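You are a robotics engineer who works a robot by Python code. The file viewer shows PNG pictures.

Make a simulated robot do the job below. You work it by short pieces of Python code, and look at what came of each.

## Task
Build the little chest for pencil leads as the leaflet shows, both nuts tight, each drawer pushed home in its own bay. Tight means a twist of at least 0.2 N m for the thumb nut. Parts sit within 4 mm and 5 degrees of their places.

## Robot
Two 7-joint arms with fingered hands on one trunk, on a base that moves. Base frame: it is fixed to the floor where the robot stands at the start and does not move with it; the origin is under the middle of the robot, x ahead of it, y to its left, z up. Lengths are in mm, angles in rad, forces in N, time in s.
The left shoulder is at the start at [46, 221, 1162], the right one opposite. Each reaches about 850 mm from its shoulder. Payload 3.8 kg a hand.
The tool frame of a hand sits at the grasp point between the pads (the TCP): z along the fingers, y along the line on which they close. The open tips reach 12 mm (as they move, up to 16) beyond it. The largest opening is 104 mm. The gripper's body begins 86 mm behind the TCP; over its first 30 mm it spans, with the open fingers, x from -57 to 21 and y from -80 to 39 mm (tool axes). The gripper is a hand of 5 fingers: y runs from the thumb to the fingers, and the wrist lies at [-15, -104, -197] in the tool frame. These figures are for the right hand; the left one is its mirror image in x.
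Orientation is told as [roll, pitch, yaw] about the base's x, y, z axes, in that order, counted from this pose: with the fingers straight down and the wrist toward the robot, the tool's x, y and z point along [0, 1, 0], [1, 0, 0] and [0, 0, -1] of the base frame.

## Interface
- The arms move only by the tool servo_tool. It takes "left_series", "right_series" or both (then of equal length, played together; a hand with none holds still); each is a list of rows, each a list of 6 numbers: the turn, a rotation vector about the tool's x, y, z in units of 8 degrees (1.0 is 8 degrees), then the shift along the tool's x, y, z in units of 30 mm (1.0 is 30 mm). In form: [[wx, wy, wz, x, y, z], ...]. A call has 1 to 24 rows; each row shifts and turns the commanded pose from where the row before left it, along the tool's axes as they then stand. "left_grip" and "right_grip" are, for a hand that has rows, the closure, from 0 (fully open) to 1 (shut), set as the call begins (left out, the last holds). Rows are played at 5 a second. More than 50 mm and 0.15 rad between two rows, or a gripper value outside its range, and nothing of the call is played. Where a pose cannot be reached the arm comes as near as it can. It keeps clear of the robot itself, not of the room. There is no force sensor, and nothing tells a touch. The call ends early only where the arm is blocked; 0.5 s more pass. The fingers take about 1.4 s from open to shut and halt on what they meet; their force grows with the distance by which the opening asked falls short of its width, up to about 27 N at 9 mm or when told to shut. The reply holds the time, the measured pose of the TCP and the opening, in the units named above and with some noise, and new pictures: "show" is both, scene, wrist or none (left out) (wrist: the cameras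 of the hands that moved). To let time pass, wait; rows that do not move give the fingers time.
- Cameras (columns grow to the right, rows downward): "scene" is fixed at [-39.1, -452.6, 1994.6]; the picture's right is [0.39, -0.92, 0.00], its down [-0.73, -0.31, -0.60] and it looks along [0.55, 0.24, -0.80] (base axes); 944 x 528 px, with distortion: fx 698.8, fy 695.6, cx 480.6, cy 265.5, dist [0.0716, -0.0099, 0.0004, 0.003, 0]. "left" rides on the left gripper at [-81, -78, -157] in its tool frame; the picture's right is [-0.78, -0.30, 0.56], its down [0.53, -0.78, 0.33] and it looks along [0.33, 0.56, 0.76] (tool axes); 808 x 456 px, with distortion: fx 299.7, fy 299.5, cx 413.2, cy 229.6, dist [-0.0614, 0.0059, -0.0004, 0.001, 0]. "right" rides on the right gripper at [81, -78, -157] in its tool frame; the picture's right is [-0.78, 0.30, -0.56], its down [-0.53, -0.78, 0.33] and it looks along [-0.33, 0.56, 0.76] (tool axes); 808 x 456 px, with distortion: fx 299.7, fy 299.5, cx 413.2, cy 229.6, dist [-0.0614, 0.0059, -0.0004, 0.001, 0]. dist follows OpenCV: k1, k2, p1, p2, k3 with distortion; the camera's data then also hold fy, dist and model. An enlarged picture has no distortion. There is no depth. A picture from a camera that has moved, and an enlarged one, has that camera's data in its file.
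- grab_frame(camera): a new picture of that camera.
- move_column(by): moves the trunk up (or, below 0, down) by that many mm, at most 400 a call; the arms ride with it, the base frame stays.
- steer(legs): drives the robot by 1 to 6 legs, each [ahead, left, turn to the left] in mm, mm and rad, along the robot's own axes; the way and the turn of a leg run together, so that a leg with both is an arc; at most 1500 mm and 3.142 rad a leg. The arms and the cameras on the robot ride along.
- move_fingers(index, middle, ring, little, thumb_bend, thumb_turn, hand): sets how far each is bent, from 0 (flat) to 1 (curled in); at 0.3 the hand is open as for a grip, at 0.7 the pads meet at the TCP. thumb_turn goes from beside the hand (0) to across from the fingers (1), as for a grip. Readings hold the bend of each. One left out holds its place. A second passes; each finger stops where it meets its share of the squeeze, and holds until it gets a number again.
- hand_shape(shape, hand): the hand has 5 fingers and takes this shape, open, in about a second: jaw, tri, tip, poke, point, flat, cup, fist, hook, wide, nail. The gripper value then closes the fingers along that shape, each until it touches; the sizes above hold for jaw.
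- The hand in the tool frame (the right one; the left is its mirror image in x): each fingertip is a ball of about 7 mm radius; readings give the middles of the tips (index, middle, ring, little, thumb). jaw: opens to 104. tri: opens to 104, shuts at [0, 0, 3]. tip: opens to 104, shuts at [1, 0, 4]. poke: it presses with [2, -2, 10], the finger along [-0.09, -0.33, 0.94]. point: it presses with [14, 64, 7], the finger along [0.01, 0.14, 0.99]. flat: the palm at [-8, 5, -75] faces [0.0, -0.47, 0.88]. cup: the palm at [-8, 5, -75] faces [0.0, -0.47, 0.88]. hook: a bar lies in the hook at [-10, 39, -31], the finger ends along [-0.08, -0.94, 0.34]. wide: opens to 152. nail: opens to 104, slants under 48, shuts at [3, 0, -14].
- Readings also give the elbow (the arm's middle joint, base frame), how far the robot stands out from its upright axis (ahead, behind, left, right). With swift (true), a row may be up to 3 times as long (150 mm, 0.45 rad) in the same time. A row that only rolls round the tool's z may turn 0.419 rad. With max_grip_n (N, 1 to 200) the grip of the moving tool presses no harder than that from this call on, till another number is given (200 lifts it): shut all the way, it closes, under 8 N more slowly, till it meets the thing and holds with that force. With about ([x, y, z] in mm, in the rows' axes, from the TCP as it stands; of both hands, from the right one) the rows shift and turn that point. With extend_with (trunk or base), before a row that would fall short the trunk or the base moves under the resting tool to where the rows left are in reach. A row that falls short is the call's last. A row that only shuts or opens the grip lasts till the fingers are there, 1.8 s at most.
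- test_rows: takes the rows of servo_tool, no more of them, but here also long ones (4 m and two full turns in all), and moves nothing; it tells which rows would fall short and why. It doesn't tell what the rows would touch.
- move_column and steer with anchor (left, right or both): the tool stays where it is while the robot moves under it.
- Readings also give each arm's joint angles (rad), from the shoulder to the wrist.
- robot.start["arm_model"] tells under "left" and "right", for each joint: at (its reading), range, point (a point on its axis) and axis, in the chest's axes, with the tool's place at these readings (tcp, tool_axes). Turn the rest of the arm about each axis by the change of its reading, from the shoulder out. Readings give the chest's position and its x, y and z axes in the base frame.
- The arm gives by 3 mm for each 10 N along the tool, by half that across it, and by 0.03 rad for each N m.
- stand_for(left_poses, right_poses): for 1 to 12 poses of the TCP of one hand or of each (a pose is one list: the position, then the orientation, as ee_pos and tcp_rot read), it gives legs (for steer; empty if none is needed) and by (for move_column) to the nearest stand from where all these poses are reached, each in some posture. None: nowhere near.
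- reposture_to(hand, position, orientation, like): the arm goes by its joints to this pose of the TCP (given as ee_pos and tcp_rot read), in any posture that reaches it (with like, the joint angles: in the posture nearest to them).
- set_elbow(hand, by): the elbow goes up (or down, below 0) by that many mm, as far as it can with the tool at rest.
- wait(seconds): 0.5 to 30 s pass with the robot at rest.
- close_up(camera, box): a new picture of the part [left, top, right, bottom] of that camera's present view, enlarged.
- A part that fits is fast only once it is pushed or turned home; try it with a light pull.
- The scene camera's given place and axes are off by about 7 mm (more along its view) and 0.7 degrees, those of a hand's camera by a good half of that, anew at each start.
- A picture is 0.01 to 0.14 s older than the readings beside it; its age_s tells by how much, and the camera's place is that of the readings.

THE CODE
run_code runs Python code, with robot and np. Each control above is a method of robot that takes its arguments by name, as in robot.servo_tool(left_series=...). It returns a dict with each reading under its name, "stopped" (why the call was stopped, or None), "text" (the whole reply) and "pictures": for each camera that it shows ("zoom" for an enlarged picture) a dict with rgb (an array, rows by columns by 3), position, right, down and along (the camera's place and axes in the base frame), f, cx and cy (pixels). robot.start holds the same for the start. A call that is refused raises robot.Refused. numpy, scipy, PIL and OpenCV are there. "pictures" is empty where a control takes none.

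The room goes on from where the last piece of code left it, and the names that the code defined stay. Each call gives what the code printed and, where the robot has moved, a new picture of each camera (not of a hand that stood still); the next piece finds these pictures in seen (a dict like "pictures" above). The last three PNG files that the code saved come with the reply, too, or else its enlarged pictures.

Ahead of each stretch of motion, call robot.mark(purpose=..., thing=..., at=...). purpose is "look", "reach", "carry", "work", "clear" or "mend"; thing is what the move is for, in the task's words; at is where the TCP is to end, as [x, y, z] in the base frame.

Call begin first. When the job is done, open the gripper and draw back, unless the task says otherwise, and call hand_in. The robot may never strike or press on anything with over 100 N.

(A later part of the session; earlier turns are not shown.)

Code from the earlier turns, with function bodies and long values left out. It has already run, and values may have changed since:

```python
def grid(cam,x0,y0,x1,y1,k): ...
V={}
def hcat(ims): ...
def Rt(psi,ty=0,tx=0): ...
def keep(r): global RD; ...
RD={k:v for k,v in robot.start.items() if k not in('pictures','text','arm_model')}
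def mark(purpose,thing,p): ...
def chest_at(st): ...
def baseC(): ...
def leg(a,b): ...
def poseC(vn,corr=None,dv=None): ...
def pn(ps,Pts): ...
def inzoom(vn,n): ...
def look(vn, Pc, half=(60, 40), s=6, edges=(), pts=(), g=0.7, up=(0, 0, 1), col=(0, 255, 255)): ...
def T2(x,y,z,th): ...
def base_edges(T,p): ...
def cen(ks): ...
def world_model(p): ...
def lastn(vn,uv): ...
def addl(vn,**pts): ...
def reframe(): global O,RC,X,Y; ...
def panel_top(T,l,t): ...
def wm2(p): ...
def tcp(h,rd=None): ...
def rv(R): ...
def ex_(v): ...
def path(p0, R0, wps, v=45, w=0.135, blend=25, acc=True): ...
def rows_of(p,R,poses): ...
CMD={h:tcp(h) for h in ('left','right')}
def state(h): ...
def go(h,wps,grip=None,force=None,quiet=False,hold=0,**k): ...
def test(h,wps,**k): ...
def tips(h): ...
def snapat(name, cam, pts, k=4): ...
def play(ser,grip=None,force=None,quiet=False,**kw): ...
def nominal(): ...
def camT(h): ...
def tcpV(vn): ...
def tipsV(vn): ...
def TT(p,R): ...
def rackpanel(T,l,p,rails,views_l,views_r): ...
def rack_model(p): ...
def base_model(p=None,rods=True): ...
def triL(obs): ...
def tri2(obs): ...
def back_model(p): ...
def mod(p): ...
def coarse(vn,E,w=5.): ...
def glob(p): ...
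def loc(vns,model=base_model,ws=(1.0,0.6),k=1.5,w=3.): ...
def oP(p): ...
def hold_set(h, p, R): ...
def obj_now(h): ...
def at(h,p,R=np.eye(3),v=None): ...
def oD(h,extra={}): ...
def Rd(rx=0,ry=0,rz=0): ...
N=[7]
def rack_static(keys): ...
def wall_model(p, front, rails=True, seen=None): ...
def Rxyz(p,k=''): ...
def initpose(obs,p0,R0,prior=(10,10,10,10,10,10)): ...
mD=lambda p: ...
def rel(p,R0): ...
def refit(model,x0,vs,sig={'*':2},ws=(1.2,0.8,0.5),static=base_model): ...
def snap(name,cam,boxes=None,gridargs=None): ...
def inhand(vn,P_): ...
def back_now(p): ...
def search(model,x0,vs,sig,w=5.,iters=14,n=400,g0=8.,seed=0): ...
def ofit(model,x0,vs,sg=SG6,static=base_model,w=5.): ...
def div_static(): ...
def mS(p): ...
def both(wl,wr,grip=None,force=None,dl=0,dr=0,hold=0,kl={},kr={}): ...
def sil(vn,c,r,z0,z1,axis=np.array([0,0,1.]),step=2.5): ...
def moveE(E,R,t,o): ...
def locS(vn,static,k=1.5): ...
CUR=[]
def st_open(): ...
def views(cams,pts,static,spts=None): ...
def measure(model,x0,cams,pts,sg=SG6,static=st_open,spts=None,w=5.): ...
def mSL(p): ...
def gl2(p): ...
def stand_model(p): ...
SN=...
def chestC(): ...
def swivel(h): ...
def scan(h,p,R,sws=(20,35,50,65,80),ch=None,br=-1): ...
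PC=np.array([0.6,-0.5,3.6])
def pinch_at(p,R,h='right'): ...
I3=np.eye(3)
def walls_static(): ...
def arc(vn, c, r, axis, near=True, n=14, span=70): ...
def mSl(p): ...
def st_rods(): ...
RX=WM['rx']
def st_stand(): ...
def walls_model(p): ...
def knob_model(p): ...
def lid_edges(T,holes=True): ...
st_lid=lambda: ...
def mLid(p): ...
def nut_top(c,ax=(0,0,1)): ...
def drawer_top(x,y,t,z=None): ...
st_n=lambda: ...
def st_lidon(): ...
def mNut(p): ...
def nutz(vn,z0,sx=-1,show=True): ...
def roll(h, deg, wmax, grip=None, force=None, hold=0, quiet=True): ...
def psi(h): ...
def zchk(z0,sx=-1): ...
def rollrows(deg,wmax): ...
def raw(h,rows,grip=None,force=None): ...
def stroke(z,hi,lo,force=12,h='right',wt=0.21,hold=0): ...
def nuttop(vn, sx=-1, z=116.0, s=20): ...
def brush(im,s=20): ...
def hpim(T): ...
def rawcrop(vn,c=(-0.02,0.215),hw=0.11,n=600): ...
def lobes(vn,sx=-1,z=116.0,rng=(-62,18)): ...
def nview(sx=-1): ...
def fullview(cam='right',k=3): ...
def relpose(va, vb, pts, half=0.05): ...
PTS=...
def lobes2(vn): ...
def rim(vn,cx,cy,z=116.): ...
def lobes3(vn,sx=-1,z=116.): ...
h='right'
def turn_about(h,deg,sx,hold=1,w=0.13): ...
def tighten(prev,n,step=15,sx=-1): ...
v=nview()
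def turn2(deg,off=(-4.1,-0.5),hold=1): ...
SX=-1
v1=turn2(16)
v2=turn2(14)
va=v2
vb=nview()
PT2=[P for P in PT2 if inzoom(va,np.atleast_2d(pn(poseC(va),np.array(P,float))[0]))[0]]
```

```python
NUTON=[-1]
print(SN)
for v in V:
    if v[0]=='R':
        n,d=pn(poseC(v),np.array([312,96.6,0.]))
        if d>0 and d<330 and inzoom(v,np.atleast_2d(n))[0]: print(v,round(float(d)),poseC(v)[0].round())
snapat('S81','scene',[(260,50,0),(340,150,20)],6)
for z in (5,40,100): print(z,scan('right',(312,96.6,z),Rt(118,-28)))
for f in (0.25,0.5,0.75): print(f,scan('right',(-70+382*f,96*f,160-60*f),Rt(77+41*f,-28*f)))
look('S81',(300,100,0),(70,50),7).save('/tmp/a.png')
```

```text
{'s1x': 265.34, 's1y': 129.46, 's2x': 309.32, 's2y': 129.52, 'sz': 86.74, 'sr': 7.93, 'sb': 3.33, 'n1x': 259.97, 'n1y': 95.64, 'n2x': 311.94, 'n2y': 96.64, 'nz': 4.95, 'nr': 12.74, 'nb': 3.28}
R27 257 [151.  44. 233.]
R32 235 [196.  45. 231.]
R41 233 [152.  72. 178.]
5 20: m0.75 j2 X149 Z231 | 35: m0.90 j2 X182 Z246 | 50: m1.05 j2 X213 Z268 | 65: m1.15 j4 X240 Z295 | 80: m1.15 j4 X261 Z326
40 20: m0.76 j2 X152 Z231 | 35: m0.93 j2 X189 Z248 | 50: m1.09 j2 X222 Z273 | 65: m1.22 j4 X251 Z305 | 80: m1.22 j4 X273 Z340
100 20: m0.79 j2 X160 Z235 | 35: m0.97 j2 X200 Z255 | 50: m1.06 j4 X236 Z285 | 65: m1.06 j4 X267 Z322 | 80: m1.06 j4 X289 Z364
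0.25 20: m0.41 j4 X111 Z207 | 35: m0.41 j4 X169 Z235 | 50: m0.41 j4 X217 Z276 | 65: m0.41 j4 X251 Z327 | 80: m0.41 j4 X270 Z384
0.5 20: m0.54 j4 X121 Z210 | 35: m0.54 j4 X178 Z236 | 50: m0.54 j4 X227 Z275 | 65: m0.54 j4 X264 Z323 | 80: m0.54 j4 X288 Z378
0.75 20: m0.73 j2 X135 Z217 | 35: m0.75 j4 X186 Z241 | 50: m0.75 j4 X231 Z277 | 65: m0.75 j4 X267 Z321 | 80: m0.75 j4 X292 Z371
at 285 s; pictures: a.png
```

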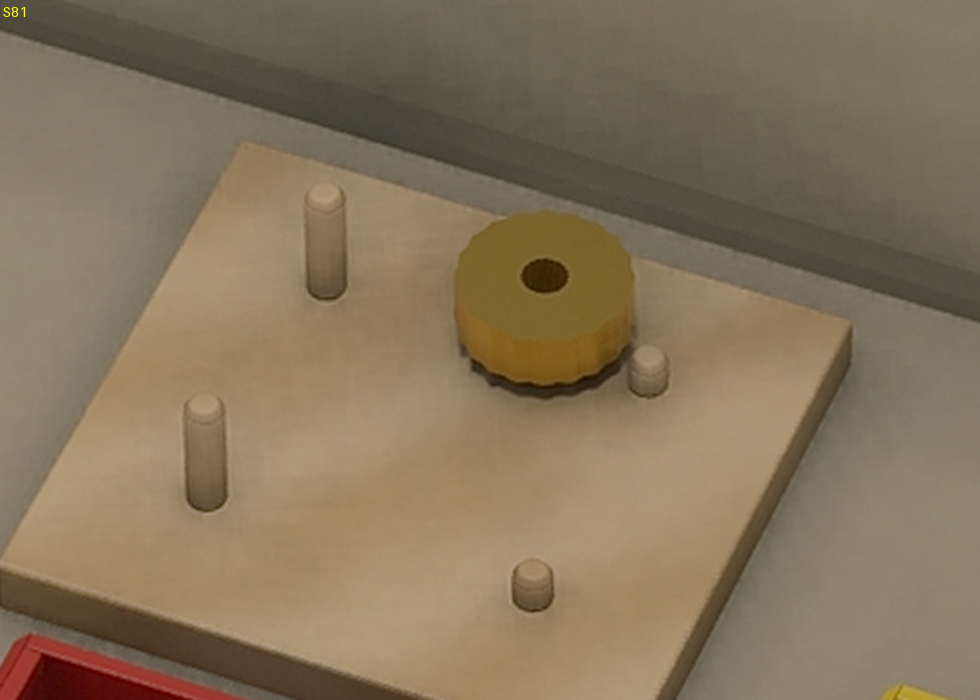

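```python
h='right'; RN=Rt(118,-28); PG=np.array([311.94,96.64,0.4])
mark('clear','thumb nut',(-65,5,150))
go(h,[((-74,2,135),None,20),((-60,6,152),Rt(82,-2))],quiet=True)
keep(robot.hand_shape(shape='tip',hand=h))
hov=pinch_at(PG,RN)+[-3,-1,30]
mark('reach','thumb nut',hov)
wps=[((130,50,155),Rt(105,-18)),((270,85,95),RN),(hov,RN,20)]
test(h,wps); go(h,wps,grip=0.63,hold=2)
```

```text
13 rows: every row is in reach
right t 290.6 p [307.62  92.12  36.16] err [-0.06 -3.42  2.3 ] rot err(deg) [-0.12 -0.15 -0.17] w 37.5 elb [ 277. -338.  345.] q [ 0.65  0.98 -1.02  1.31  0.93 -0.42 -0.41] chz 1303.8
at 291 s; pictures: scene, right
```

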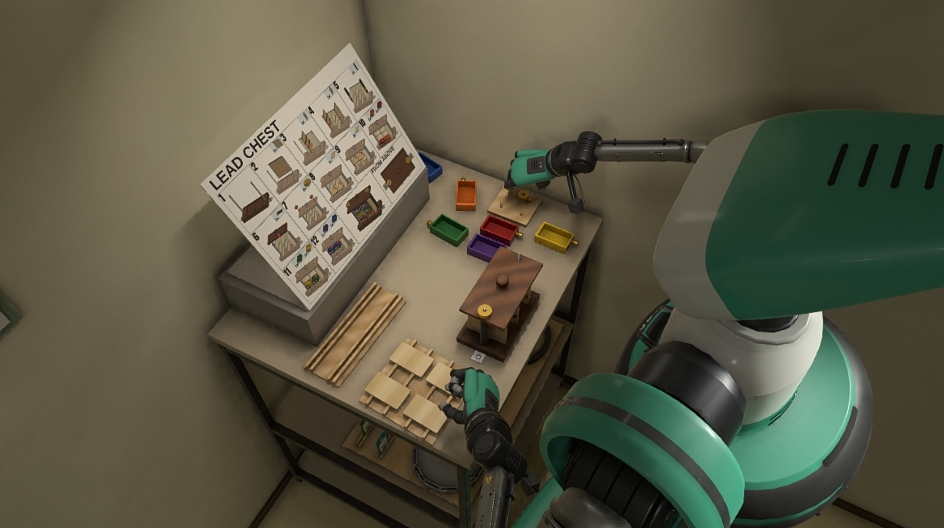

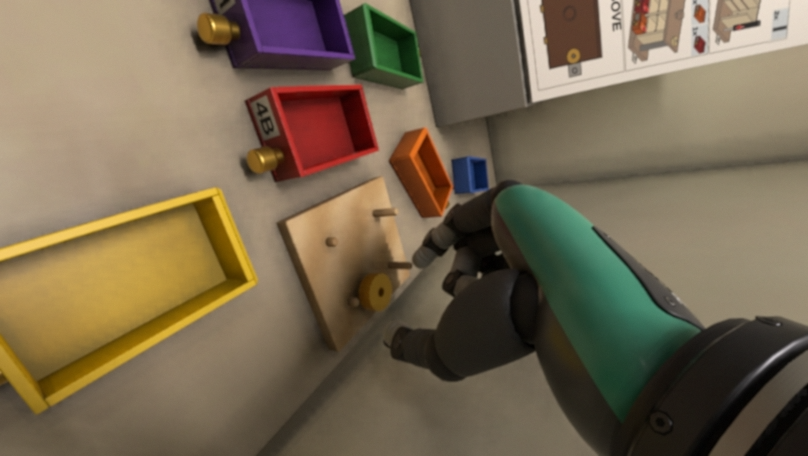

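```python
keep(robot.set_elbow(hand='right',by=-65)); state(h)
n=N[0];N[0]+=1; vn='R%d'%n; snap(vn,'right'); V[vn]['z']=grid('right',0,0,520,456,4); CUR[:]=[vn]; RH2=vn
def st_near():
    return nut_top((311.94,96.64,4.95))+drawer_top(235.9,-12.5,-1.6)+drawer_top(150,198,-8.2)+drawer_top(257,213,-64.1)
locS(vn,st_near,3)
Ed=st_near()
hcat([look(vn,(312,96.6,0),(40,40),8,edges=Ed,pts=tipsV(vn)[[0,4]]),look(vn,(220,90,0),(110,110),3,edges=Ed)]).save('/tmp/a.png')
```

```text
right t 291.9 p [308.13  92.05  35.96] err [ 0.45 -3.48  2.1 ] rot err(deg) [-0.12 -0.15 -0.11] w 37.5 elb [ 244. -354.  289.] q [ 0.36  0.77 -0.45  1.31  0.85 -0.62 -0.73] chz 1303.1
search score 0.410  shift [ 1.12  0.68  0.34  0.07 -0.19  0.08]
{'R81': (258, 0.06)}
R81 dv [-1.   -0.56 -0.26] [-1.42  4.48 -1.48] tcp [307.19  91.93  33.98] -cmd [-0.49 -3.61  0.12] [-0.3   0.19 -0.2 ]
at 292 s; pictures: scene, a.png
```

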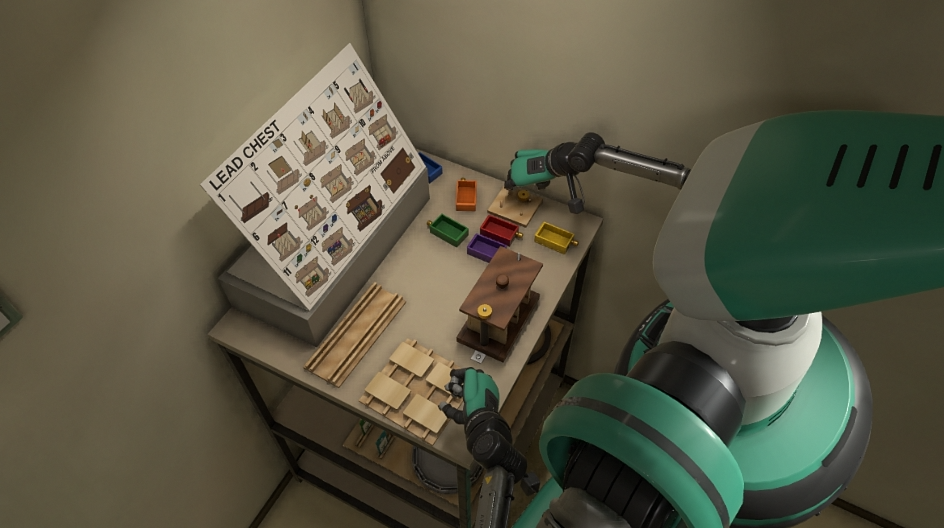

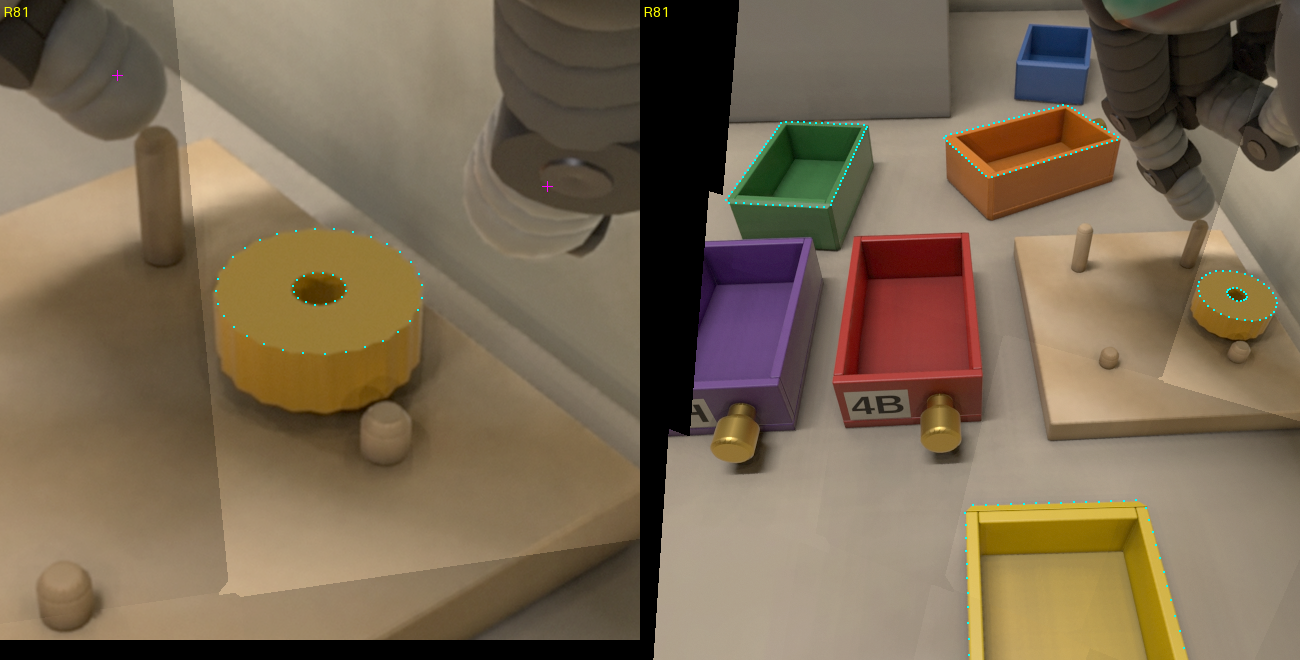

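```python
CMD[h]=(CMD[h][0]+[-0.5,-3.6,0.1],CMD[h][1])
g=pinch_at(PG,RN)
mark('reach','thumb nut',g)
go(h,[(g+[0,0,16],RN,10),(g,RN,6)],hold=2,blend=4)
n=N[0];N[0]+=1; vn='R%d'%n; snap(vn,'right'); V[vn]['z']=grid('right',0,0,520,456,4); CUR[:]=[vn]; RH3=vn
locS(vn,st_near,3); print('pinch centre',tcpV(vn)[0]+tcpV(vn)[1]@PC)
hcat([look(vn,(312,96.6,0),(40,40),8,edges=Ed,pts=tipsV(vn)[[0,4]])]).save('/tmp/a.png')
```

```text
right t 293.8 p [310.41  96.34   5.46] err [-0.27 -0.2   1.6 ] rot err(deg) [-0.07 -0.12 -0.17] w 40.5 elb [ 226. -345.  281.] q [ 0.4   0.72 -0.49  1.18  0.9  -0.55 -0.82] chz 1303.1
search score 0.391  shift [ 0.42  1.4   0.28  0.11 -0.12  0.16]
{'R82': (223, 0.06)}
R82 dv [-0.5  -1.41 -0.04] [-2.66  2.91 -3.03] tcp [311.47  96.45   4.55] -cmd [ 0.79 -0.09  0.69] [-0.22  0.02 -0.24]
pinch centre [312.73  96.54   1.09]
at 294 s; pictures: scene, right, a.png
```

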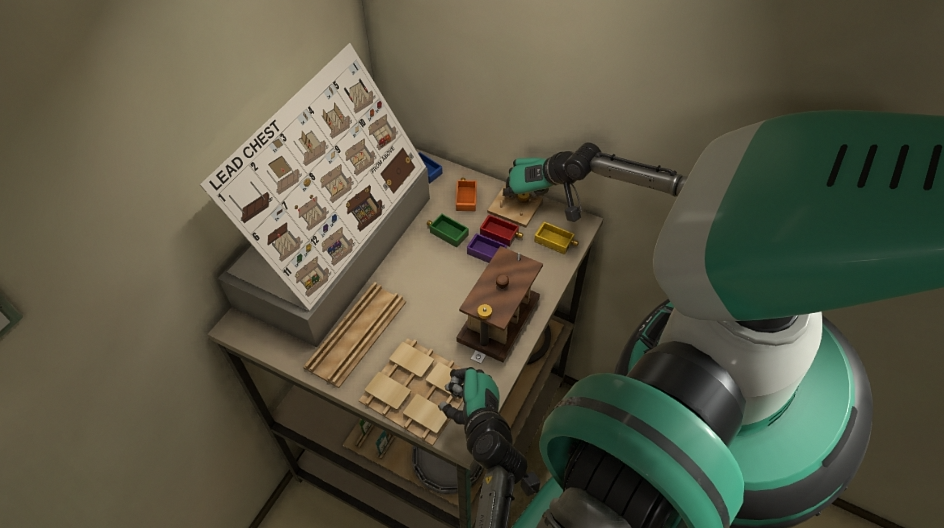

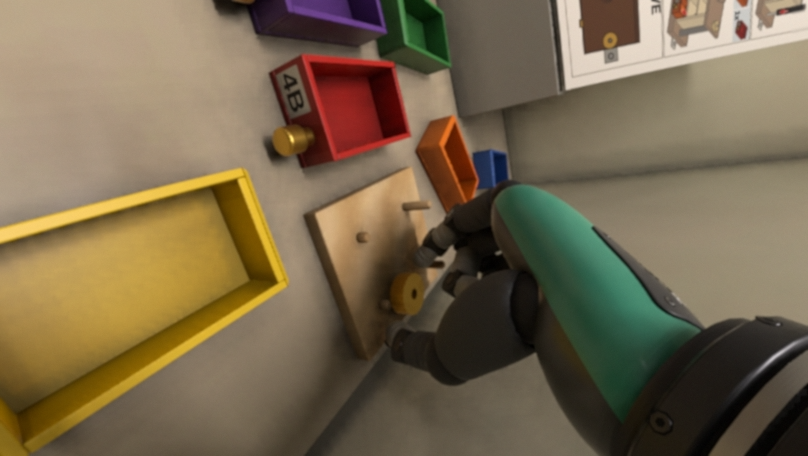

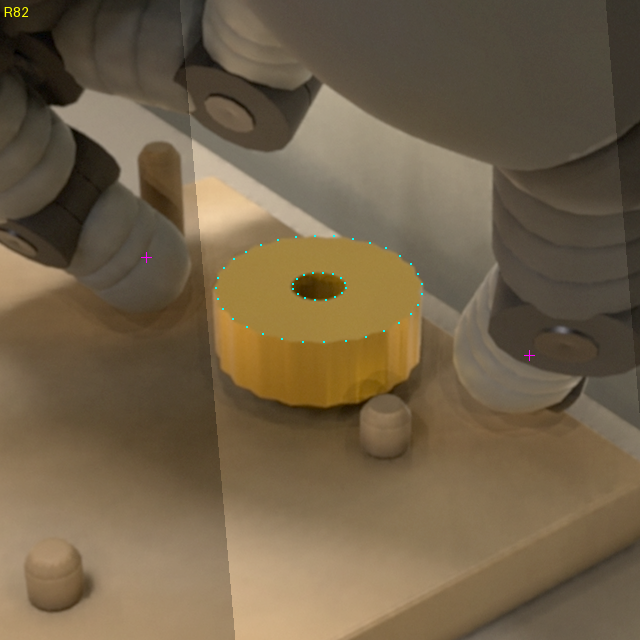

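```python
go(h,[(g+[-0.7,0,-0.9],RN,2)],quiet=True)
raw(h,[[0]*6],1,12); print(RD['right_gripper_width'],tips(h)[[0,4]].tolist())
hold_set(h,np.array([311.94,96.64,4.95]),I3)
mark('carry','thumb nut',CMD[h][0]+[0,0,30])
go(h,[at(h,(311.5,96.6,20),I3,8),at(h,(305,94,42),I3,14)],blend=4,hold=1)
for ps in range(270,-1,-30): print(ps, scan('right',(RX,0,118),Rt(ps)))
for ps in range(210,-1,-30): print('tilt',ps, scan('right',(RX,0,125),Rt(ps,-28)))
vn=nview(); print(poseC('L70')[0])
hcat([rawcrop(vn,hw=0.14,n=500),look('L70',(RX,0,115),(60,45),6)]).save('/tmp/a.png')
```

```text
21.0 [[-0.4, 17.0, 4.7], [-0.3, -20.0, 3.2]]
right t 296.4 p [303.18  95.19  41.46] err [0.14 1.3  1.45] rot err(deg) [-0.07  0.01 -0.22] w 20.1 elb [ 242. -353.  289.] q [ 0.36  0.77 -0.46  1.33  0.83 -0.64 -0.71] chz 1303.1
270 20: m-0.42 j6 X90 Z270 | 35: m-0.34 j6 X125 Z288 | 50: m-0.22 j6 X155 Z313 | 65: m-0.09 j6 X177 Z345 | 80: m0.05 j6 X190 Z381
240 20: m-0.30 j6 X110 Z270 | 35: m-0.19 j6 X146 Z287 | 50: m-0.06 j6 X176 Z313 | 65: m0.08 j6 X199 Z345 | 80: m0.22 j6 X213 Z381
210 20: m-0.11 j6 X129 Z255 | 35: m0.02 j6 X169 Z275 | 50: m0.17 j6 X203 Z303 | 65: m0.33 j6 X229 Z339 | 80: m0.48 j6 X245 Z379
180 20: m0.12 j6 X137 Z235 | 35: m0.28 j6 X183 Z257 | 50: m0.45 j6 X223 Z290 | 65: m0.63 j6 X254 Z330 | 80: m0.80 j6 X274 Z376
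150 20: m0.37 j6 X133 Z217 | 35: m0.54 j6 X185 Z242 | 50: m0.71 j4 X230 Z278 | 65: m0.71 j4 X266 Z324 | 80: m0.71 j4 X290 Z375
120 20: m0.51 j4 X122 Z207 | 35: m0.51 j4 X179 Z234 | 50: m0.51 j4 X230 Z272 | 65: m0.51 j4 X270 Z321 | 80: m0.51 j4 X296 Z375
90 20: m0.39 j4 X116 Z205 | 35: m0.39 j4 X177 Z232 | 50: m0.39 j4 X229 Z271 | 65: m0.39 j4 X269 Z320 | 80: m0.39 j4 X294 Z376
60 20: m0.39 j4 X114 Z205 | 35: m0.39 j4 X173 Z231 | 50: m0.39 j4 X222 Z270 | 65: m0.39 j4 X259 Z319 | 80: m0.39 j4 X279 Z375
30 20: m0.17 j6 X103 Z207 | 35: m0.12 j6 X158 Z233 | 50: m0.12 j6 X202 Z271 | 65: m0.17 j6 X234 Z319 | 80: m0.26 j6 X250 Z373
0 20: m-0.12 j6 X87 Z217 | 35: m-0.16 j6 X136 Z242 | 50: m-0.15 j6 X176 Z277 | 65: m-0.07 j6 X204 Z322 | 80: m0.04 j6 X219 Z373
tilt 210 20: m0.12 j6 X141 Z226 | 35: m0.29 j6 X188 Z249 | 50: m0.47 j6 X230 Z283 | 65: m0.65 j6 X263 Z325 | 80: m0.83 j6 X286 Z372
tilt 180 20: m0.45 j6 X126 Z209 | 35: m0.59 j4 X181 Z235 | 50: m0.59 j4 X230 Z272 | 65: m0.59 j4 X270 Z319 | 80: m0.59 j4 X297 Z372
tilt 150 20: m0.38 j4 X113 Z205 | 35: m0.38 j4 X174 Z231 | 50: m0.38 j4 X227 Z270 | 65: m0.38 j4 X270 Z319 | 80: m0.38 j4 X299 Z374
tilt 120 20: m0.31 j4 X115 Z206 | 35: m0.31 j4 X176 Z232 | 50: m0.31 j4 X229 Z271 | 65: m0.31 j4 X268 Z319 | 80: m0.31 j4 X292 Z374
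tilt 90 20: m0.40 j4 X112 Z204 | 35: m0.40 j4 X168 Z230 | 50: m0.40 j4 X215 Z269 | 65: m0.40 j4 X247 Z317 | 80: m0.40 j4 X263 Z371
tilt 60 20: m0.17 j6 X91 Z209 | 35: m0.09 j6 X141 Z234 | 50: m0.06 j6 X182 Z271 | 65: m0.08 j6 X209 Z317 | 80: m0.15 j6 X222 Z369
tilt 30 20: m-0.13 j6 X69 Z227 | 35: m-0.19 j6 X114 Z250 | 50: m-0.20 j6 X150 Z282 | 65: m-0.15 j6 X175 Z323 | 80: m-0.05 j6 X187 Z370
tilt 0 20: m-0.34 j6 X62 Z255 | 35: m-0.37 j6 X99 Z273 | 50: m-0.34 j6 X130 Z301 | 65: m-0.26 j6 X152 Z335 | 80: m-0.14 j6 X163 Z374
[-324.75 -191.63  126.89]
at 296 s; pictures: scene, right, a.png
```

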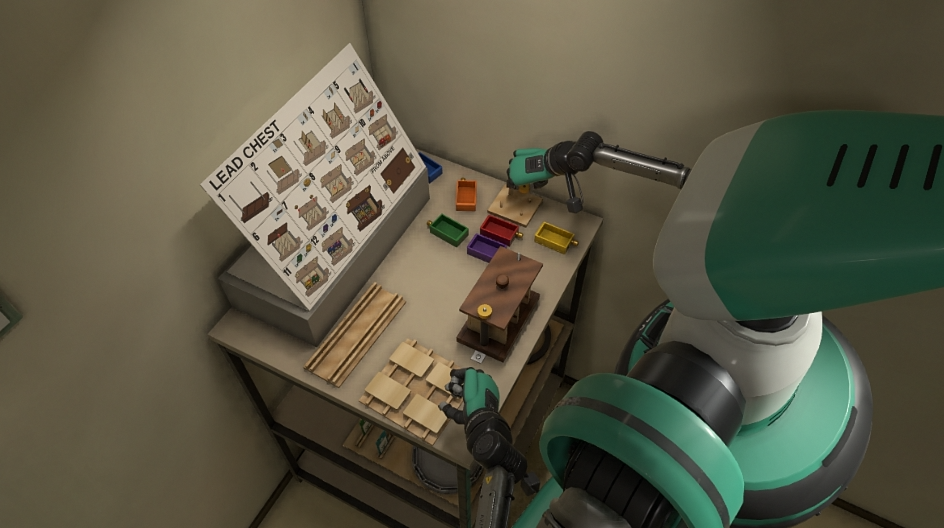

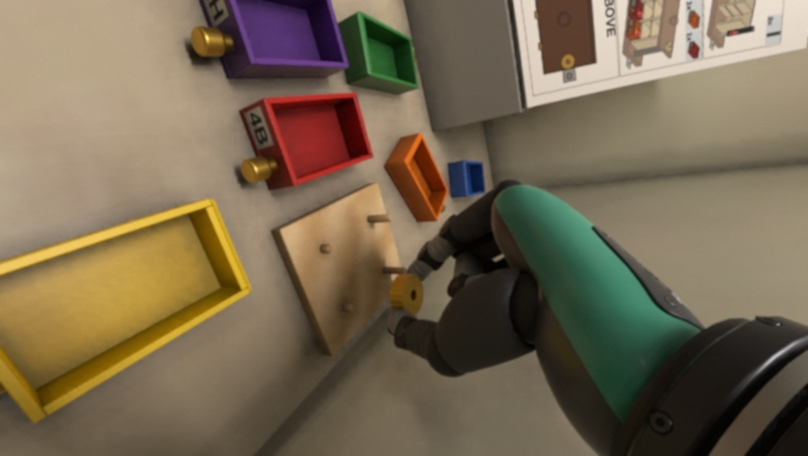

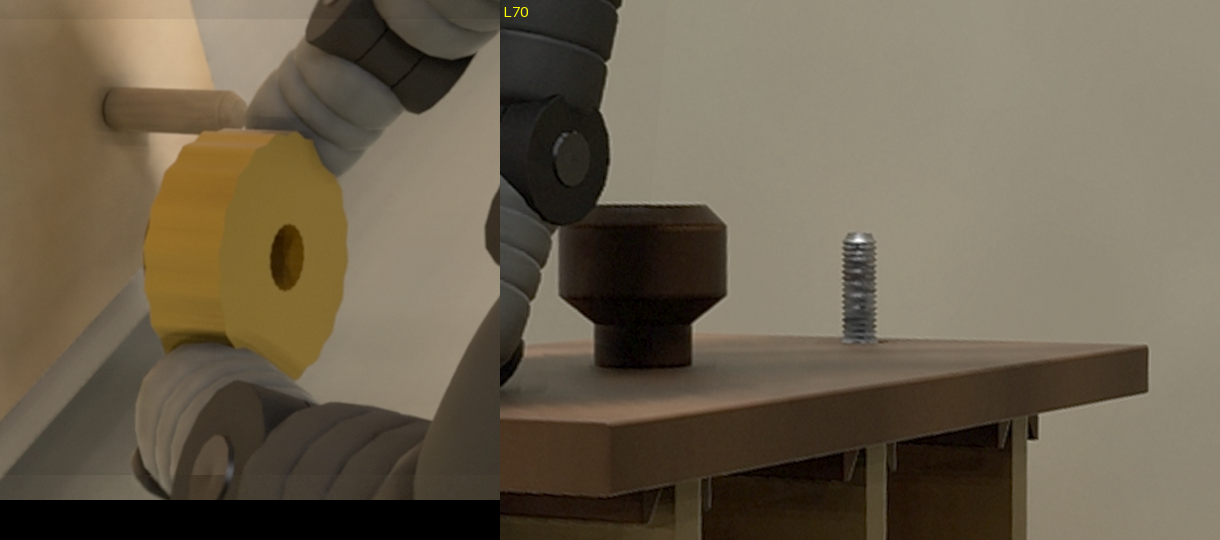

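```python
print(baseC(),chestC()[0],chest_at((-190,-375,78,1303))[0])
for st in [(-190,-375,78,1303),(-250,-375,78,1303),(-250,-375,70,1303),(-260,-365,62,1303),(-250,-375,78,1370),(-190,-375,78,1380)]:
    print(st); ch=chest_at(st)
    for ps in (240,210,150,110,75,40,20): print('  ',ps, scan('right',(RX,0,118),Rt(ps),sws=(35,50,65,80),ch=ch))
```

```text
[-186.22 -379.39   78.06] [-196.   -404.28  485.86] [-194.89 -398.02  491.5 ]
(-190, -375, 78, 1303)
   240 35: m-0.19 j6 X148 Z289 | 50: m-0.05 j6 X179 Z315 | 65: m0.09 j6 X202 Z347 | 80: m0.23 j6 X216 Z384
   210 35: m0.03 j6 X170 Z277 | 50: m0.18 j6 X205 Z305 | 65: m0.34 j6 X231 Z341 | 80: m0.49 j6 X248 Z382
   150 35: m0.55 j6 X185 Z246 | 50: m0.70 j4 X231 Z282 | 65: m0.70 j4 X267 Z327 | 80: m0.70 j4 X292 Z378
   110 35: m0.45 j4 X178 Z237 | 50: m0.45 j4 X230 Z276 | 65: m0.45 j4 X270 Z325 | 80: m0.45 j4 X297 Z379
   75 35: m0.37 j4 X177 Z237 | 50: m0.37 j4 X228 Z276 | 65: m0.37 j4 X267 Z324 | 80: m0.37 j4 X290 Z380
   40 35: m0.25 j6 X166 Z236 | 50: m0.24 j6 X212 Z275 | 65: m0.28 j6 X245 Z323 | 80: m0.36 j6 X262 Z377
   20 35: m0.02 j6 X153 Z239 | 50: m0.03 j6 X196 Z276 | 65: m0.08 j6 X226 Z323 | 80: m0.17 j6 X241 Z376
(-250, -375, 78, 1303)
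   240 35: m-0.22 j6 X104 Z297 | 50: m-0.10 j6 X133 Z321 | 65: m0.03 j6 X155 Z351 | 80: m0.17 j6 X169 Z385
   210 35: m-0.03 j6 X124 Z287 | 50: m0.12 j6 X156 Z313 | 65: m0.26 j6 X181 Z346 | 80: m0.41 j6 X197 Z384
   150 35: m0.49 j6 X134 Z252 | 50: m0.66 j6 X177 Z287 | 65: m0.80 j4 X212 Z330 | 80: m0.80 j4 X236 Z379
   110 35: m0.52 j4 X120 Z239 | 50: m0.52 j4 X171 Z278 | 65: m0.52 j4 X212 Z325 | 80: m0.52 j4 X240 Z379
   75 35: m0.41 j4 X117 Z237 | 50: m0.41 j4 X169 Z276 | 65: m0.41 j4 X211 Z325 | 80: m0.41 j4 X239 Z380
   40 35: m0.35 j6 X114 Z237 | 50: m0.35 j6 X164 Z275 | 65: m0.40 j6 X201 Z324 | 80: m0.46 j4 X224 Z378
   20 35: m0.12 j6 X107 Z239 | 50: m0.12 j6 X154 Z277 | 65: m0.17 j6 X188 Z324 | 80: m0.26 j6 X208 Z377
(-250, -375, 70, 1303)
   240 35: m-0.17 j6 X86 Z320 | 50: m-0.08 j6 X109 Z339 | 65: m0.03 j6 X126 Z363 | 80: m0.14 j6 X137 Z390
   210 35: m0.00 j6 X110 Z306 | 50: m0.12 j6 X137 Z328 | 65: m0.25 j6 X157 Z356 | 80: m0.37 j6 X170 Z387
   150 35: m0.50 j6 X129 Z260 | 50: m0.67 j6 X169 Z293 | 65: m0.84 j6 X201 Z334 | 80: m0.94 j4 X223 Z380
   110 35: m0.64 j4 X119 Z243 | 50: m0.64 j4 X166 Z280 | 65: m0.64 j4 X204 Z326 | 80: m0.64 j4 X231 Z378
   75 35: m0.51 j4 X112 Z238 | 50: m0.51 j4 X162 Z276 | 65: m0.51 j4 X202 Z324 | 80: m0.51 j4 X228 Z378
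   40 35: m0.37 j6 X105 Z239 | 50: m0.38 j6 X152 Z277 | 65: m0.43 j6 X188 Z324 | 80: m0.50 j6 X210 Z377
   20 35: m0.16 j6 X95 Z243 | 50: m0.16 j6 X140 Z280 | 65: m0.21 j6 X173 Z325 | 80: m0.29 j6 X192 Z376
(-260, -365, 62, 1303)
   240 35: m-0.12 j6 X58 Z347 | 50: m-0.05 j6 X73 Z360 | 65: m0.03 j6 X85 Z377 | 80: m0.11 j6 X92 Z395
   210 35: m0.02 j6 X86 Z328 | 50: m0.11 j6 X106 Z345 | 65: m0.22 j6 X122 Z367 | 80: m0.32 j6 X133 Z391
   150 35: m0.50 j6 X112 Z270 | 50: m0.66 j6 X148 Z301 | 65: m0.82 j6 X178 Z338 | 80: m0.98 j6 X198 Z381
   110 35: m0.74 j4 X102 Z248 | 50: m0.74 j4 X147 Z283 | 65: m0.74 j4 X183 Z327 | 80: m0.74 j4 X208 Z378
   75 35: m0.61 j4 X93 Z241 | 50: m0.61 j4 X142 Z278 | 65: m0.61 j4 X180 Z324 | 80: m0.61 j4 X206 Z377
   40 35: m0.42 j6 X84 Z242 | 50: m0.43 j6 X131 Z279 | 65: m0.48 j6 X166 Z324 | 80: m0.55 j6 X188 Z376
   20 35: m0.21 j6 X75 Z247 | 50: m0.21 j6 X118 Z283 | 65: m0.26 j6 X151 Z326 | 80: m0.34 j6 X170 Z376
(-250, -375, 78, 1370)
   240 35: m-0.04 j6 X79 Z371 | 50: m0.05 j6 X99 Z387 | 65: m0.14 j6 X115 Z407 | 80: m0.24 j6 X125 Z429
   210 35: m0.11 j6 X102 Z356 | 50: m0.22 j6 X127 Z375 | 65: m0.34 j6 X146 Z399 | 80: m0.45 j6 X160 Z426
   150 35: m0.61 j6 X116 Z313 | 50: m0.77 j6 X156 Z342 | 65: m0.93 j6 X189 Z378 | 80: m1.02 j4 X213 Z418
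   110 35: m0.73 j4 X104 Z300 | 50: m0.73 j4 X152 Z332 | 65: m0.73 j4 X192 Z372 | 80: m0.73 j4 X221 Z418
   75 35: m0.61 j4 X102 Z300 | 50: m0.61 j4 X152 Z333 | 65: m0.61 j4 X192 Z374 | 80: m0.61 j4 X220 Z420
   40 35: m0.54 j6 X101 Z301 | 50: m0.53 j6 X147 Z334 | 65: m0.56 j6 X182 Z375 | 80: m0.61 j6 X203 Z421
   20 35: m0.31 j6 X94 Z303 | 50: m0.30 j6 X136 Z335 | 65: m0.33 j6 X167 Z375 | 80: m0.40 j6 X185 Z421
(-190, -375, 78, 1380)
   240 35: m0.01 j6 X119 Z372 | 50: m0.10 j6 X141 Z389 | 65: m0.20 j6 X157 Z410 | 80: m0.31 j6 X167 Z434
   210 35: m0.18 j6 X145 Z355 | 50: m0.30 j6 X172 Z376 | 65: m0.42 j6 X193 Z402 | 80: m0.55 j6 X207 Z431
   150 35: m0.70 j6 X165 Z317 | 50: m0.86 j6 X207 Z346 | 65: m0.95 j4 X241 Z383 | 80: m0.95 j4 X265 Z424
   110 35: m0.69 j4 X160 Z309 | 50: m0.69 j4 X209 Z341 | 65: m0.69 j4 X248 Z381 | 80: m0.69 j4 X274 Z426
   75 35: m0.61 j4 X162 Z310 | 50: m0.61 j4 X209 Z343 | 65: m0.61 j4 X245 Z383 | 80: m0.61 j4 X267 Z429
   40 35: m0.47 j6 X154 Z311 | 50: m0.45 j6 X195 Z343 | 65: m0.48 j6 X223 Z384 | 80: m0.53 j6 X238 Z429
   20 35: m0.24 j6 X140 Z314 | 50: m0.24 j6 X177 Z345 | 65: m0.28 j6 X203 Z384 | 80: m0.35 j6 X215 Z428
at 296 s; pictures: none, as the robot has not moved
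```

```python
mark('carry','thumb nut',CMD[h][0]+[0,0,78])
p0,_=tcp('right'); l0,_=tcp('left')
r=keep(robot.move_column(by=78,anchor='left')); print(r['text'])
p1,R1=tcp('right'); print(p1-p0,tcp('left')[0]-l0,np.degrees(rv(R1@CMD[h][1].T)))
```

```text
t: 298.3
left_ee_pos: [430.4, -201.8, 903.2]
left_tcp_rot: [0.873, -0.001, -0.071]
left_gripper_width: 15.1
left_shape: tri
left_bend: [0.63, 0.63, 0.95, 0.96, 0.64, 1.0]
left_fingertips: [[-8.8, 15.1, 4.4], [8.8, 16.7, 3.7], [25.3, -7.3, -54.3], [35.8, -8.6, -61.0], [0.4, -15.8, 2.7]]
left_joint angles: [-0.166, 0.874, -0.838, 2.018, -0.552, -0.391, 0.028]
left_elbow: [37.8, -450.8, 1177.0]
right_ee_pos: [981.4, -128.7, 936.7]
right_tcp_rot: [-0.488, 0.001, 1.981]
right_gripper_width: 18.9
right_shape: tip
right_bend: [0.63, 1.0, 1.0, 1.0, 0.61, 1.0]
right_fingertips: [[-0.1, 14.5, 4.6], [-9.2, -3.0, -58.0], [-24.7, -4.9, -64.9], [-37.3, -6.5, -70.1], [-0.3, -20.0, 3.2]]
right_joint angles: [0.386, 0.782, -0.51, 1.306, 0.85, -0.62, -0.696]
right_elbow: [882.7, -572.7, 1191.1]
trunk travel left (down, up): [-451.0, 5.0]
robot x, y, heading: [457.0, -565.5, 1.288]
stands out: [598.0, 355.0, 509.0, 488.0]
chest position: [445.0, -594.7, 1379.9]
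chest axes: [[0.2778, 0.9606, -0.0005], [-0.9606, 0.2778, 0.0001], [0.0002, 0.0004, 1.0]]
[ 1.    0.07 78.  ] [ 0.66  0.55 -1.2 ] [-0.07  0.01 -0.22]
at 298 s; pictures: scene, right
```

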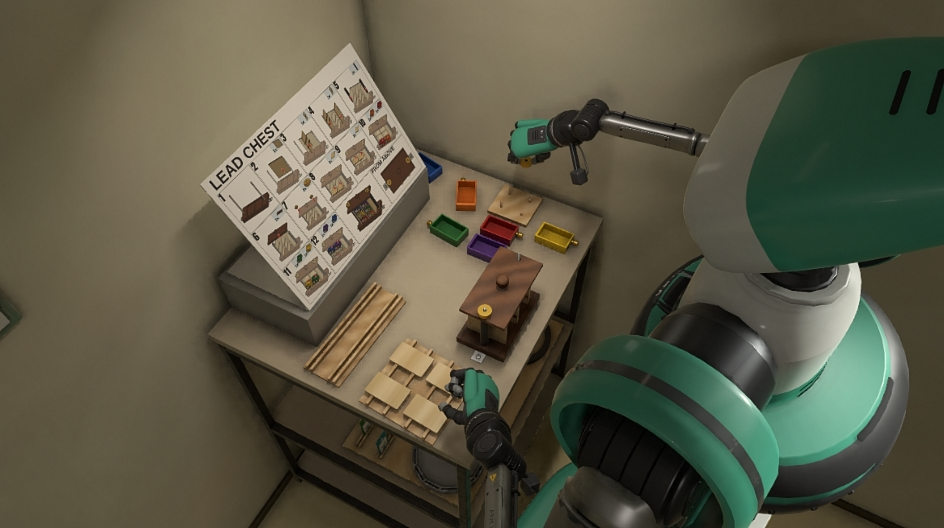

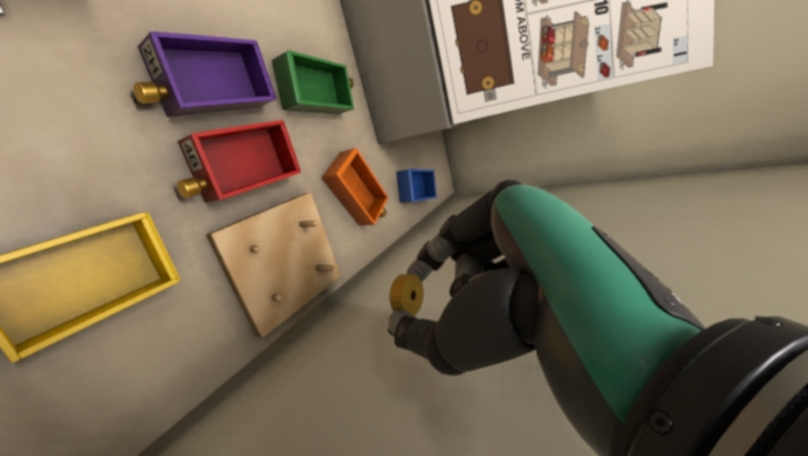

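```python
CMD[h]=(CMD[h][0]+[0.5,0,78],CMD[h][1])
n=N[0];N[0]+=1; vn='R%d'%n; snap(vn,'right'); V[vn]['z']=grid('right',0,0,520,400,4); RH4=vn; print(vn)
for ps in (240,220,200,150,110,70,50,30): print('tilt',ps, scan('right',(RX,0,125),Rt(ps,-28),sws=(35,50,65,80)))
for ps in (260,240,220,150,110,70,30,10,0): print(ps, scan('right',(RX,0,118),Rt(ps),sws=(35,50,65,80)))
A0=102
mark('carry','thumb nut',(RX,0,140))
wps=[at(h,(200,55,155),Rd(rz=35)),at(h,(100,12,160),Rd(rz=85)),at(h,(RX,0,152),Rd(rz=A0),15),at(h,(RX,0,141),Rd(rz=A0),6)]
test(h,wps); go(h,wps,hold=3,blend=12)
WP=[(-85,-48,0),(85,-48,0),(85,-48,125),(-85,48,125),(85,48,155),(85,-48,155),(-85,-48,125)]
PN,vs=measure(mNut,{**oD(h),'rx':0,'ry':0,'rz':0},['left','right'],WP,sg=dict(x=2,y=2,z=2,rx=3,ry=3),static=st_lidon)
hcat([look(v,(RX,0,130),(45,35),7,edges=mNut(PN)) for v in vs]).save('/tmp/a.png')
```

```text
R84
tilt 240 35: m0.09 j6 X162 Z342 | 50: m0.22 j6 X191 Z364 | 65: m0.31 j7 X214 Z391 | 80: m0.28 j7 X229 Z422
tilt 220 35: m0.29 j6 X171 Z324 | 50: m0.44 j6 X207 Z350 | 65: m0.59 j6 X235 Z383 | 80: m0.56 j7 X255 Z419
tilt 200 35: m0.52 j6 X172 Z311 | 50: m0.69 j6 X213 Z340 | 65: m0.86 j6 X247 Z376 | 80: m0.87 j7 X271 Z418
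tilt 150 35: m0.58 j4 X160 Z302 | 50: m0.58 j4 X212 Z335 | 65: m0.58 j4 X254 Z375 | 80: m0.58 j4 X283 Z420
tilt 110 35: m0.52 j4 X167 Z304 | 50: m0.52 j4 X214 Z336 | 65: m0.52 j4 X249 Z376 | 80: m0.52 j4 X268 Z421
tilt 70 35: m0.40 j6 X144 Z302 | 50: m0.35 j6 X181 Z334 | 65: m0.35 j6 X206 Z373 | 80: m0.38 j6 X217 Z418
tilt 50 35: m0.17 j6 X122 Z308 | 50: m0.14 j6 X156 Z338 | 65: m0.16 j6 X179 Z375 | 80: m0.22 j6 X188 Z417
tilt 30 35: m-0.00 j6 X102 Z319 | 50: m-0.01 j6 X133 Z346 | 65: m0.03 j6 X153 Z380 | 80: m0.11 j6 X163 Z418
260 35: m-0.10 j6 X111 Z362 | 50: m-0.01 j6 X134 Z380 | 65: m0.09 j6 X151 Z403 | 80: m0.20 j6 X161 Z429
240 35: m-0.02 j6 X126 Z360 | 50: m0.08 j6 X150 Z378 | 65: m0.19 j6 X168 Z402 | 80: m0.31 j6 X179 Z428
220 35: m0.09 j6 X143 Z350 | 50: m0.21 j6 X170 Z371 | 65: m0.33 j6 X191 Z397 | 80: m0.46 j6 X204 Z427
150 35: m0.69 j6 X170 Z310 | 50: m0.85 j6 X213 Z340 | 65: m0.90 j4 X247 Z378 | 80: m0.90 j4 X272 Z421
110 35: m0.65 j4 X164 Z303 | 50: m0.65 j4 X214 Z335 | 65: m0.65 j4 X253 Z376 | 80: m0.65 j4 X280 Z422
70 35: m0.57 j4 X165 Z303 | 50: m0.57 j4 X212 Z336 | 65: m0.57 j4 X248 Z377 | 80: m0.57 j4 X269 Z423
30 35: m0.32 j6 X150 Z303 | 50: m0.31 j6 X190 Z336 | 65: m0.34 j6 X218 Z376 | 80: m0.40 j6 X232 Z422
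10 35: m0.12 j6 X135 Z307 | 50: m0.12 j6 X172 Z338 | 65: m0.17 j6 X197 Z377 | 80: m0.25 j6 X209 Z421
0 35: m0.04 j6 X127 Z310 | 50: m0.05 j6 X162 Z341 | 65: m0.10 j6 X186 Z378 | 80: m0.20 j6 X198 Z421
18 rows: every row is in reach
right t 302.4 p [ 71.39   0.46 140.36] err [-0.06  2.36  1.35] rot err(deg) [-0.2  -0.09 -0.28] w 18.7 elb [ 235. -315.  378.] q [ 0.55  0.73 -0.73  1.38  1.68 -1.47 -2.35] chz 1379.7
search score 0.284  shift [ 0.69  0.42 -0.92  0.04 -0.09  0.07]
{'L85': (387, 0.1)}
L85 dv [-0.93 -0.53  0.94] [-0.82  1.27 -0.61] tcp [-240.9   -19.66   86.47] -cmd [-1.24 -0.76 -1.96] [ 0.03 -0.08  0.22]
search score 0.314  shift [ 0.84 -0.64 -0.52 -0.1  -0.03  0.06]
{'R85': (184, 0.07)}
R85 dv [-0.66  0.86  0.74] [ 0.74  0.01 -0.66] tcp [ 72.06   1.13 139.94] -cmd [0.61 3.03 0.93] [-0.15 -0.03 -0.33]
search score 0.315  shift [-0.2   1.92 -1.57  1.53 -1.46]
search score 0.363  shift [0.03 0.02 0.04 0.14 0.37]
{'L85': (465, 0.09), 'R85': (231, 0.08)}
{'x': 70.72, 'y': 1.89, 'z': 139.5, 'rx': 1.66, 'ry': -1.0, 'rz': 0.0} {'x': 0.33, 'y': 0.18, 'z': 0.19, 'rx': 0.91, 'ry': 1.01, 'rz': 0.01}
at 302 s; pictures: scene, right, a.png
```

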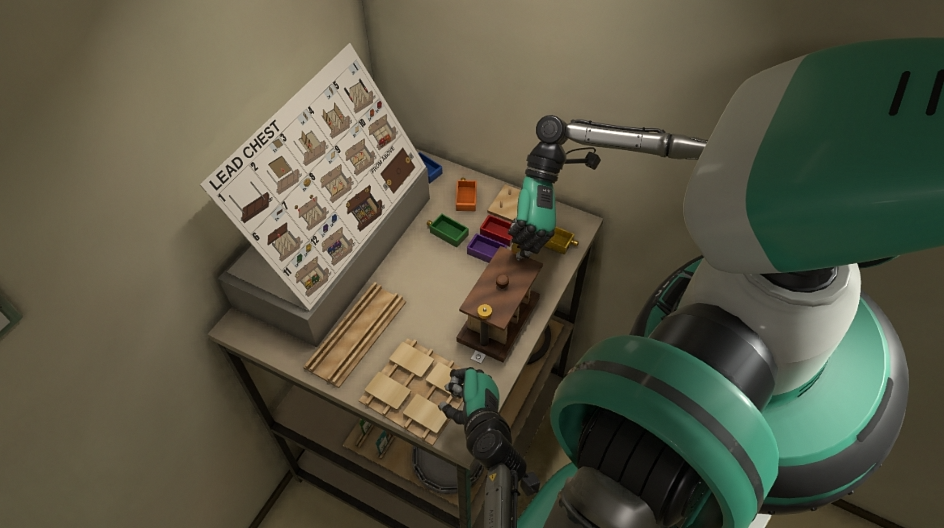

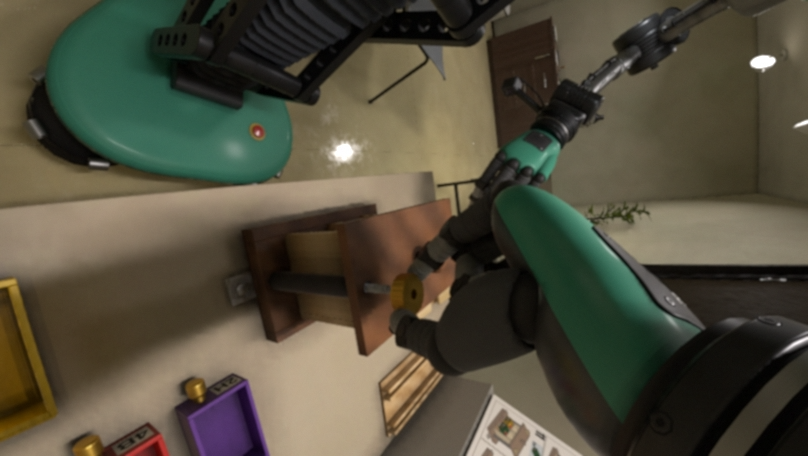

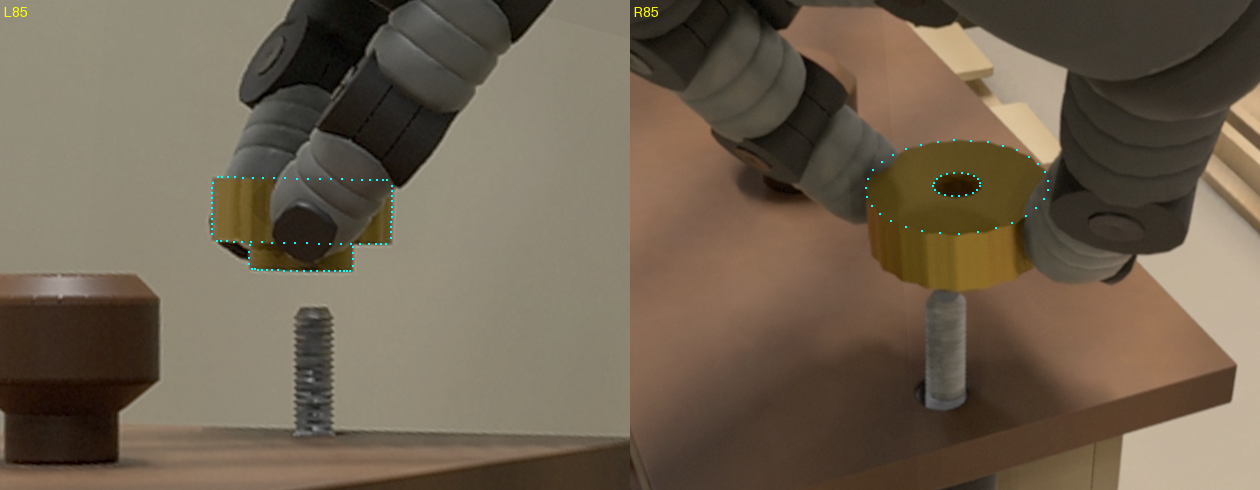

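```python
hold_set(h,*oP(PN))
mark('carry','thumb nut',(RX,0,120))
go(h,[at(h,(RX,0,137),I3,2.5),at(h,(RX,0,130.5),I3,2.2)],hold=2,blend=0.5)
PN2,vs=measure(mNut,oD(h),['left','right'],WP,sg=dict(x=1,y=1,z=2,rx=2,ry=2),static=st_lidon)
hcat([look(v,(RX,0,125),(45,35),7,edges=mNut(PN2)) for v in vs]).save('/tmp/a.png')
```

```text
right t 303.9 p [ 70.49  -0.81 130.96] err [-1.18  2.99  0.85] rot err(deg) [ 0.15  0.2  -0.17] w 18.7 elb [ 227. -316.  372.] q [ 0.55  0.7  -0.73  1.32  1.69 -1.49 -2.38] chz 1379.6
search score 0.287  shift [ 0.86  0.59 -0.98  0.03 -0.09  0.05]
{'L86': (383, 0.09)}
L86 dv [-0.93 -0.53  0.97] [-0.79  1.31 -0.56] tcp [-240.92  -19.65   86.49] -cmd [-1.25 -0.75 -1.94] [ 0.03 -0.08  0.22]
search score 0.289  shift [ 0.87  0.57  0.18 -0.03 -0.03 -0.04]
{'R86': (169, 0.09)}
R86 dv [-0.75 -0.65  0.21] [ 0.02 -0.    0.13] tcp [ 72.63  -0.77 131.77] -cmd [0.97 3.03 1.66] [ 0.15  0.18 -0.28]
search score 0.380  shift [ 0.69 -0.12  1.02  1.13  0.44]
search score 0.349  shift [ 0.01  0.04 -0.03  0.05 -0.08]
{'L86': (465, 0.09), 'R86': (218, 0.09)}
{'x': 71.56, 'y': -0.17, 'z': 131.53, 'rx': 0.94, 'ry': 0.6, 'rz': -0.0} {'x': 0.32, 'y': 0.18, 'z': 0.18, 'rx': 0.82, 'ry': 0.91, 'rz': 0.01}
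at 304 s; pictures: scene, right, a.png
```

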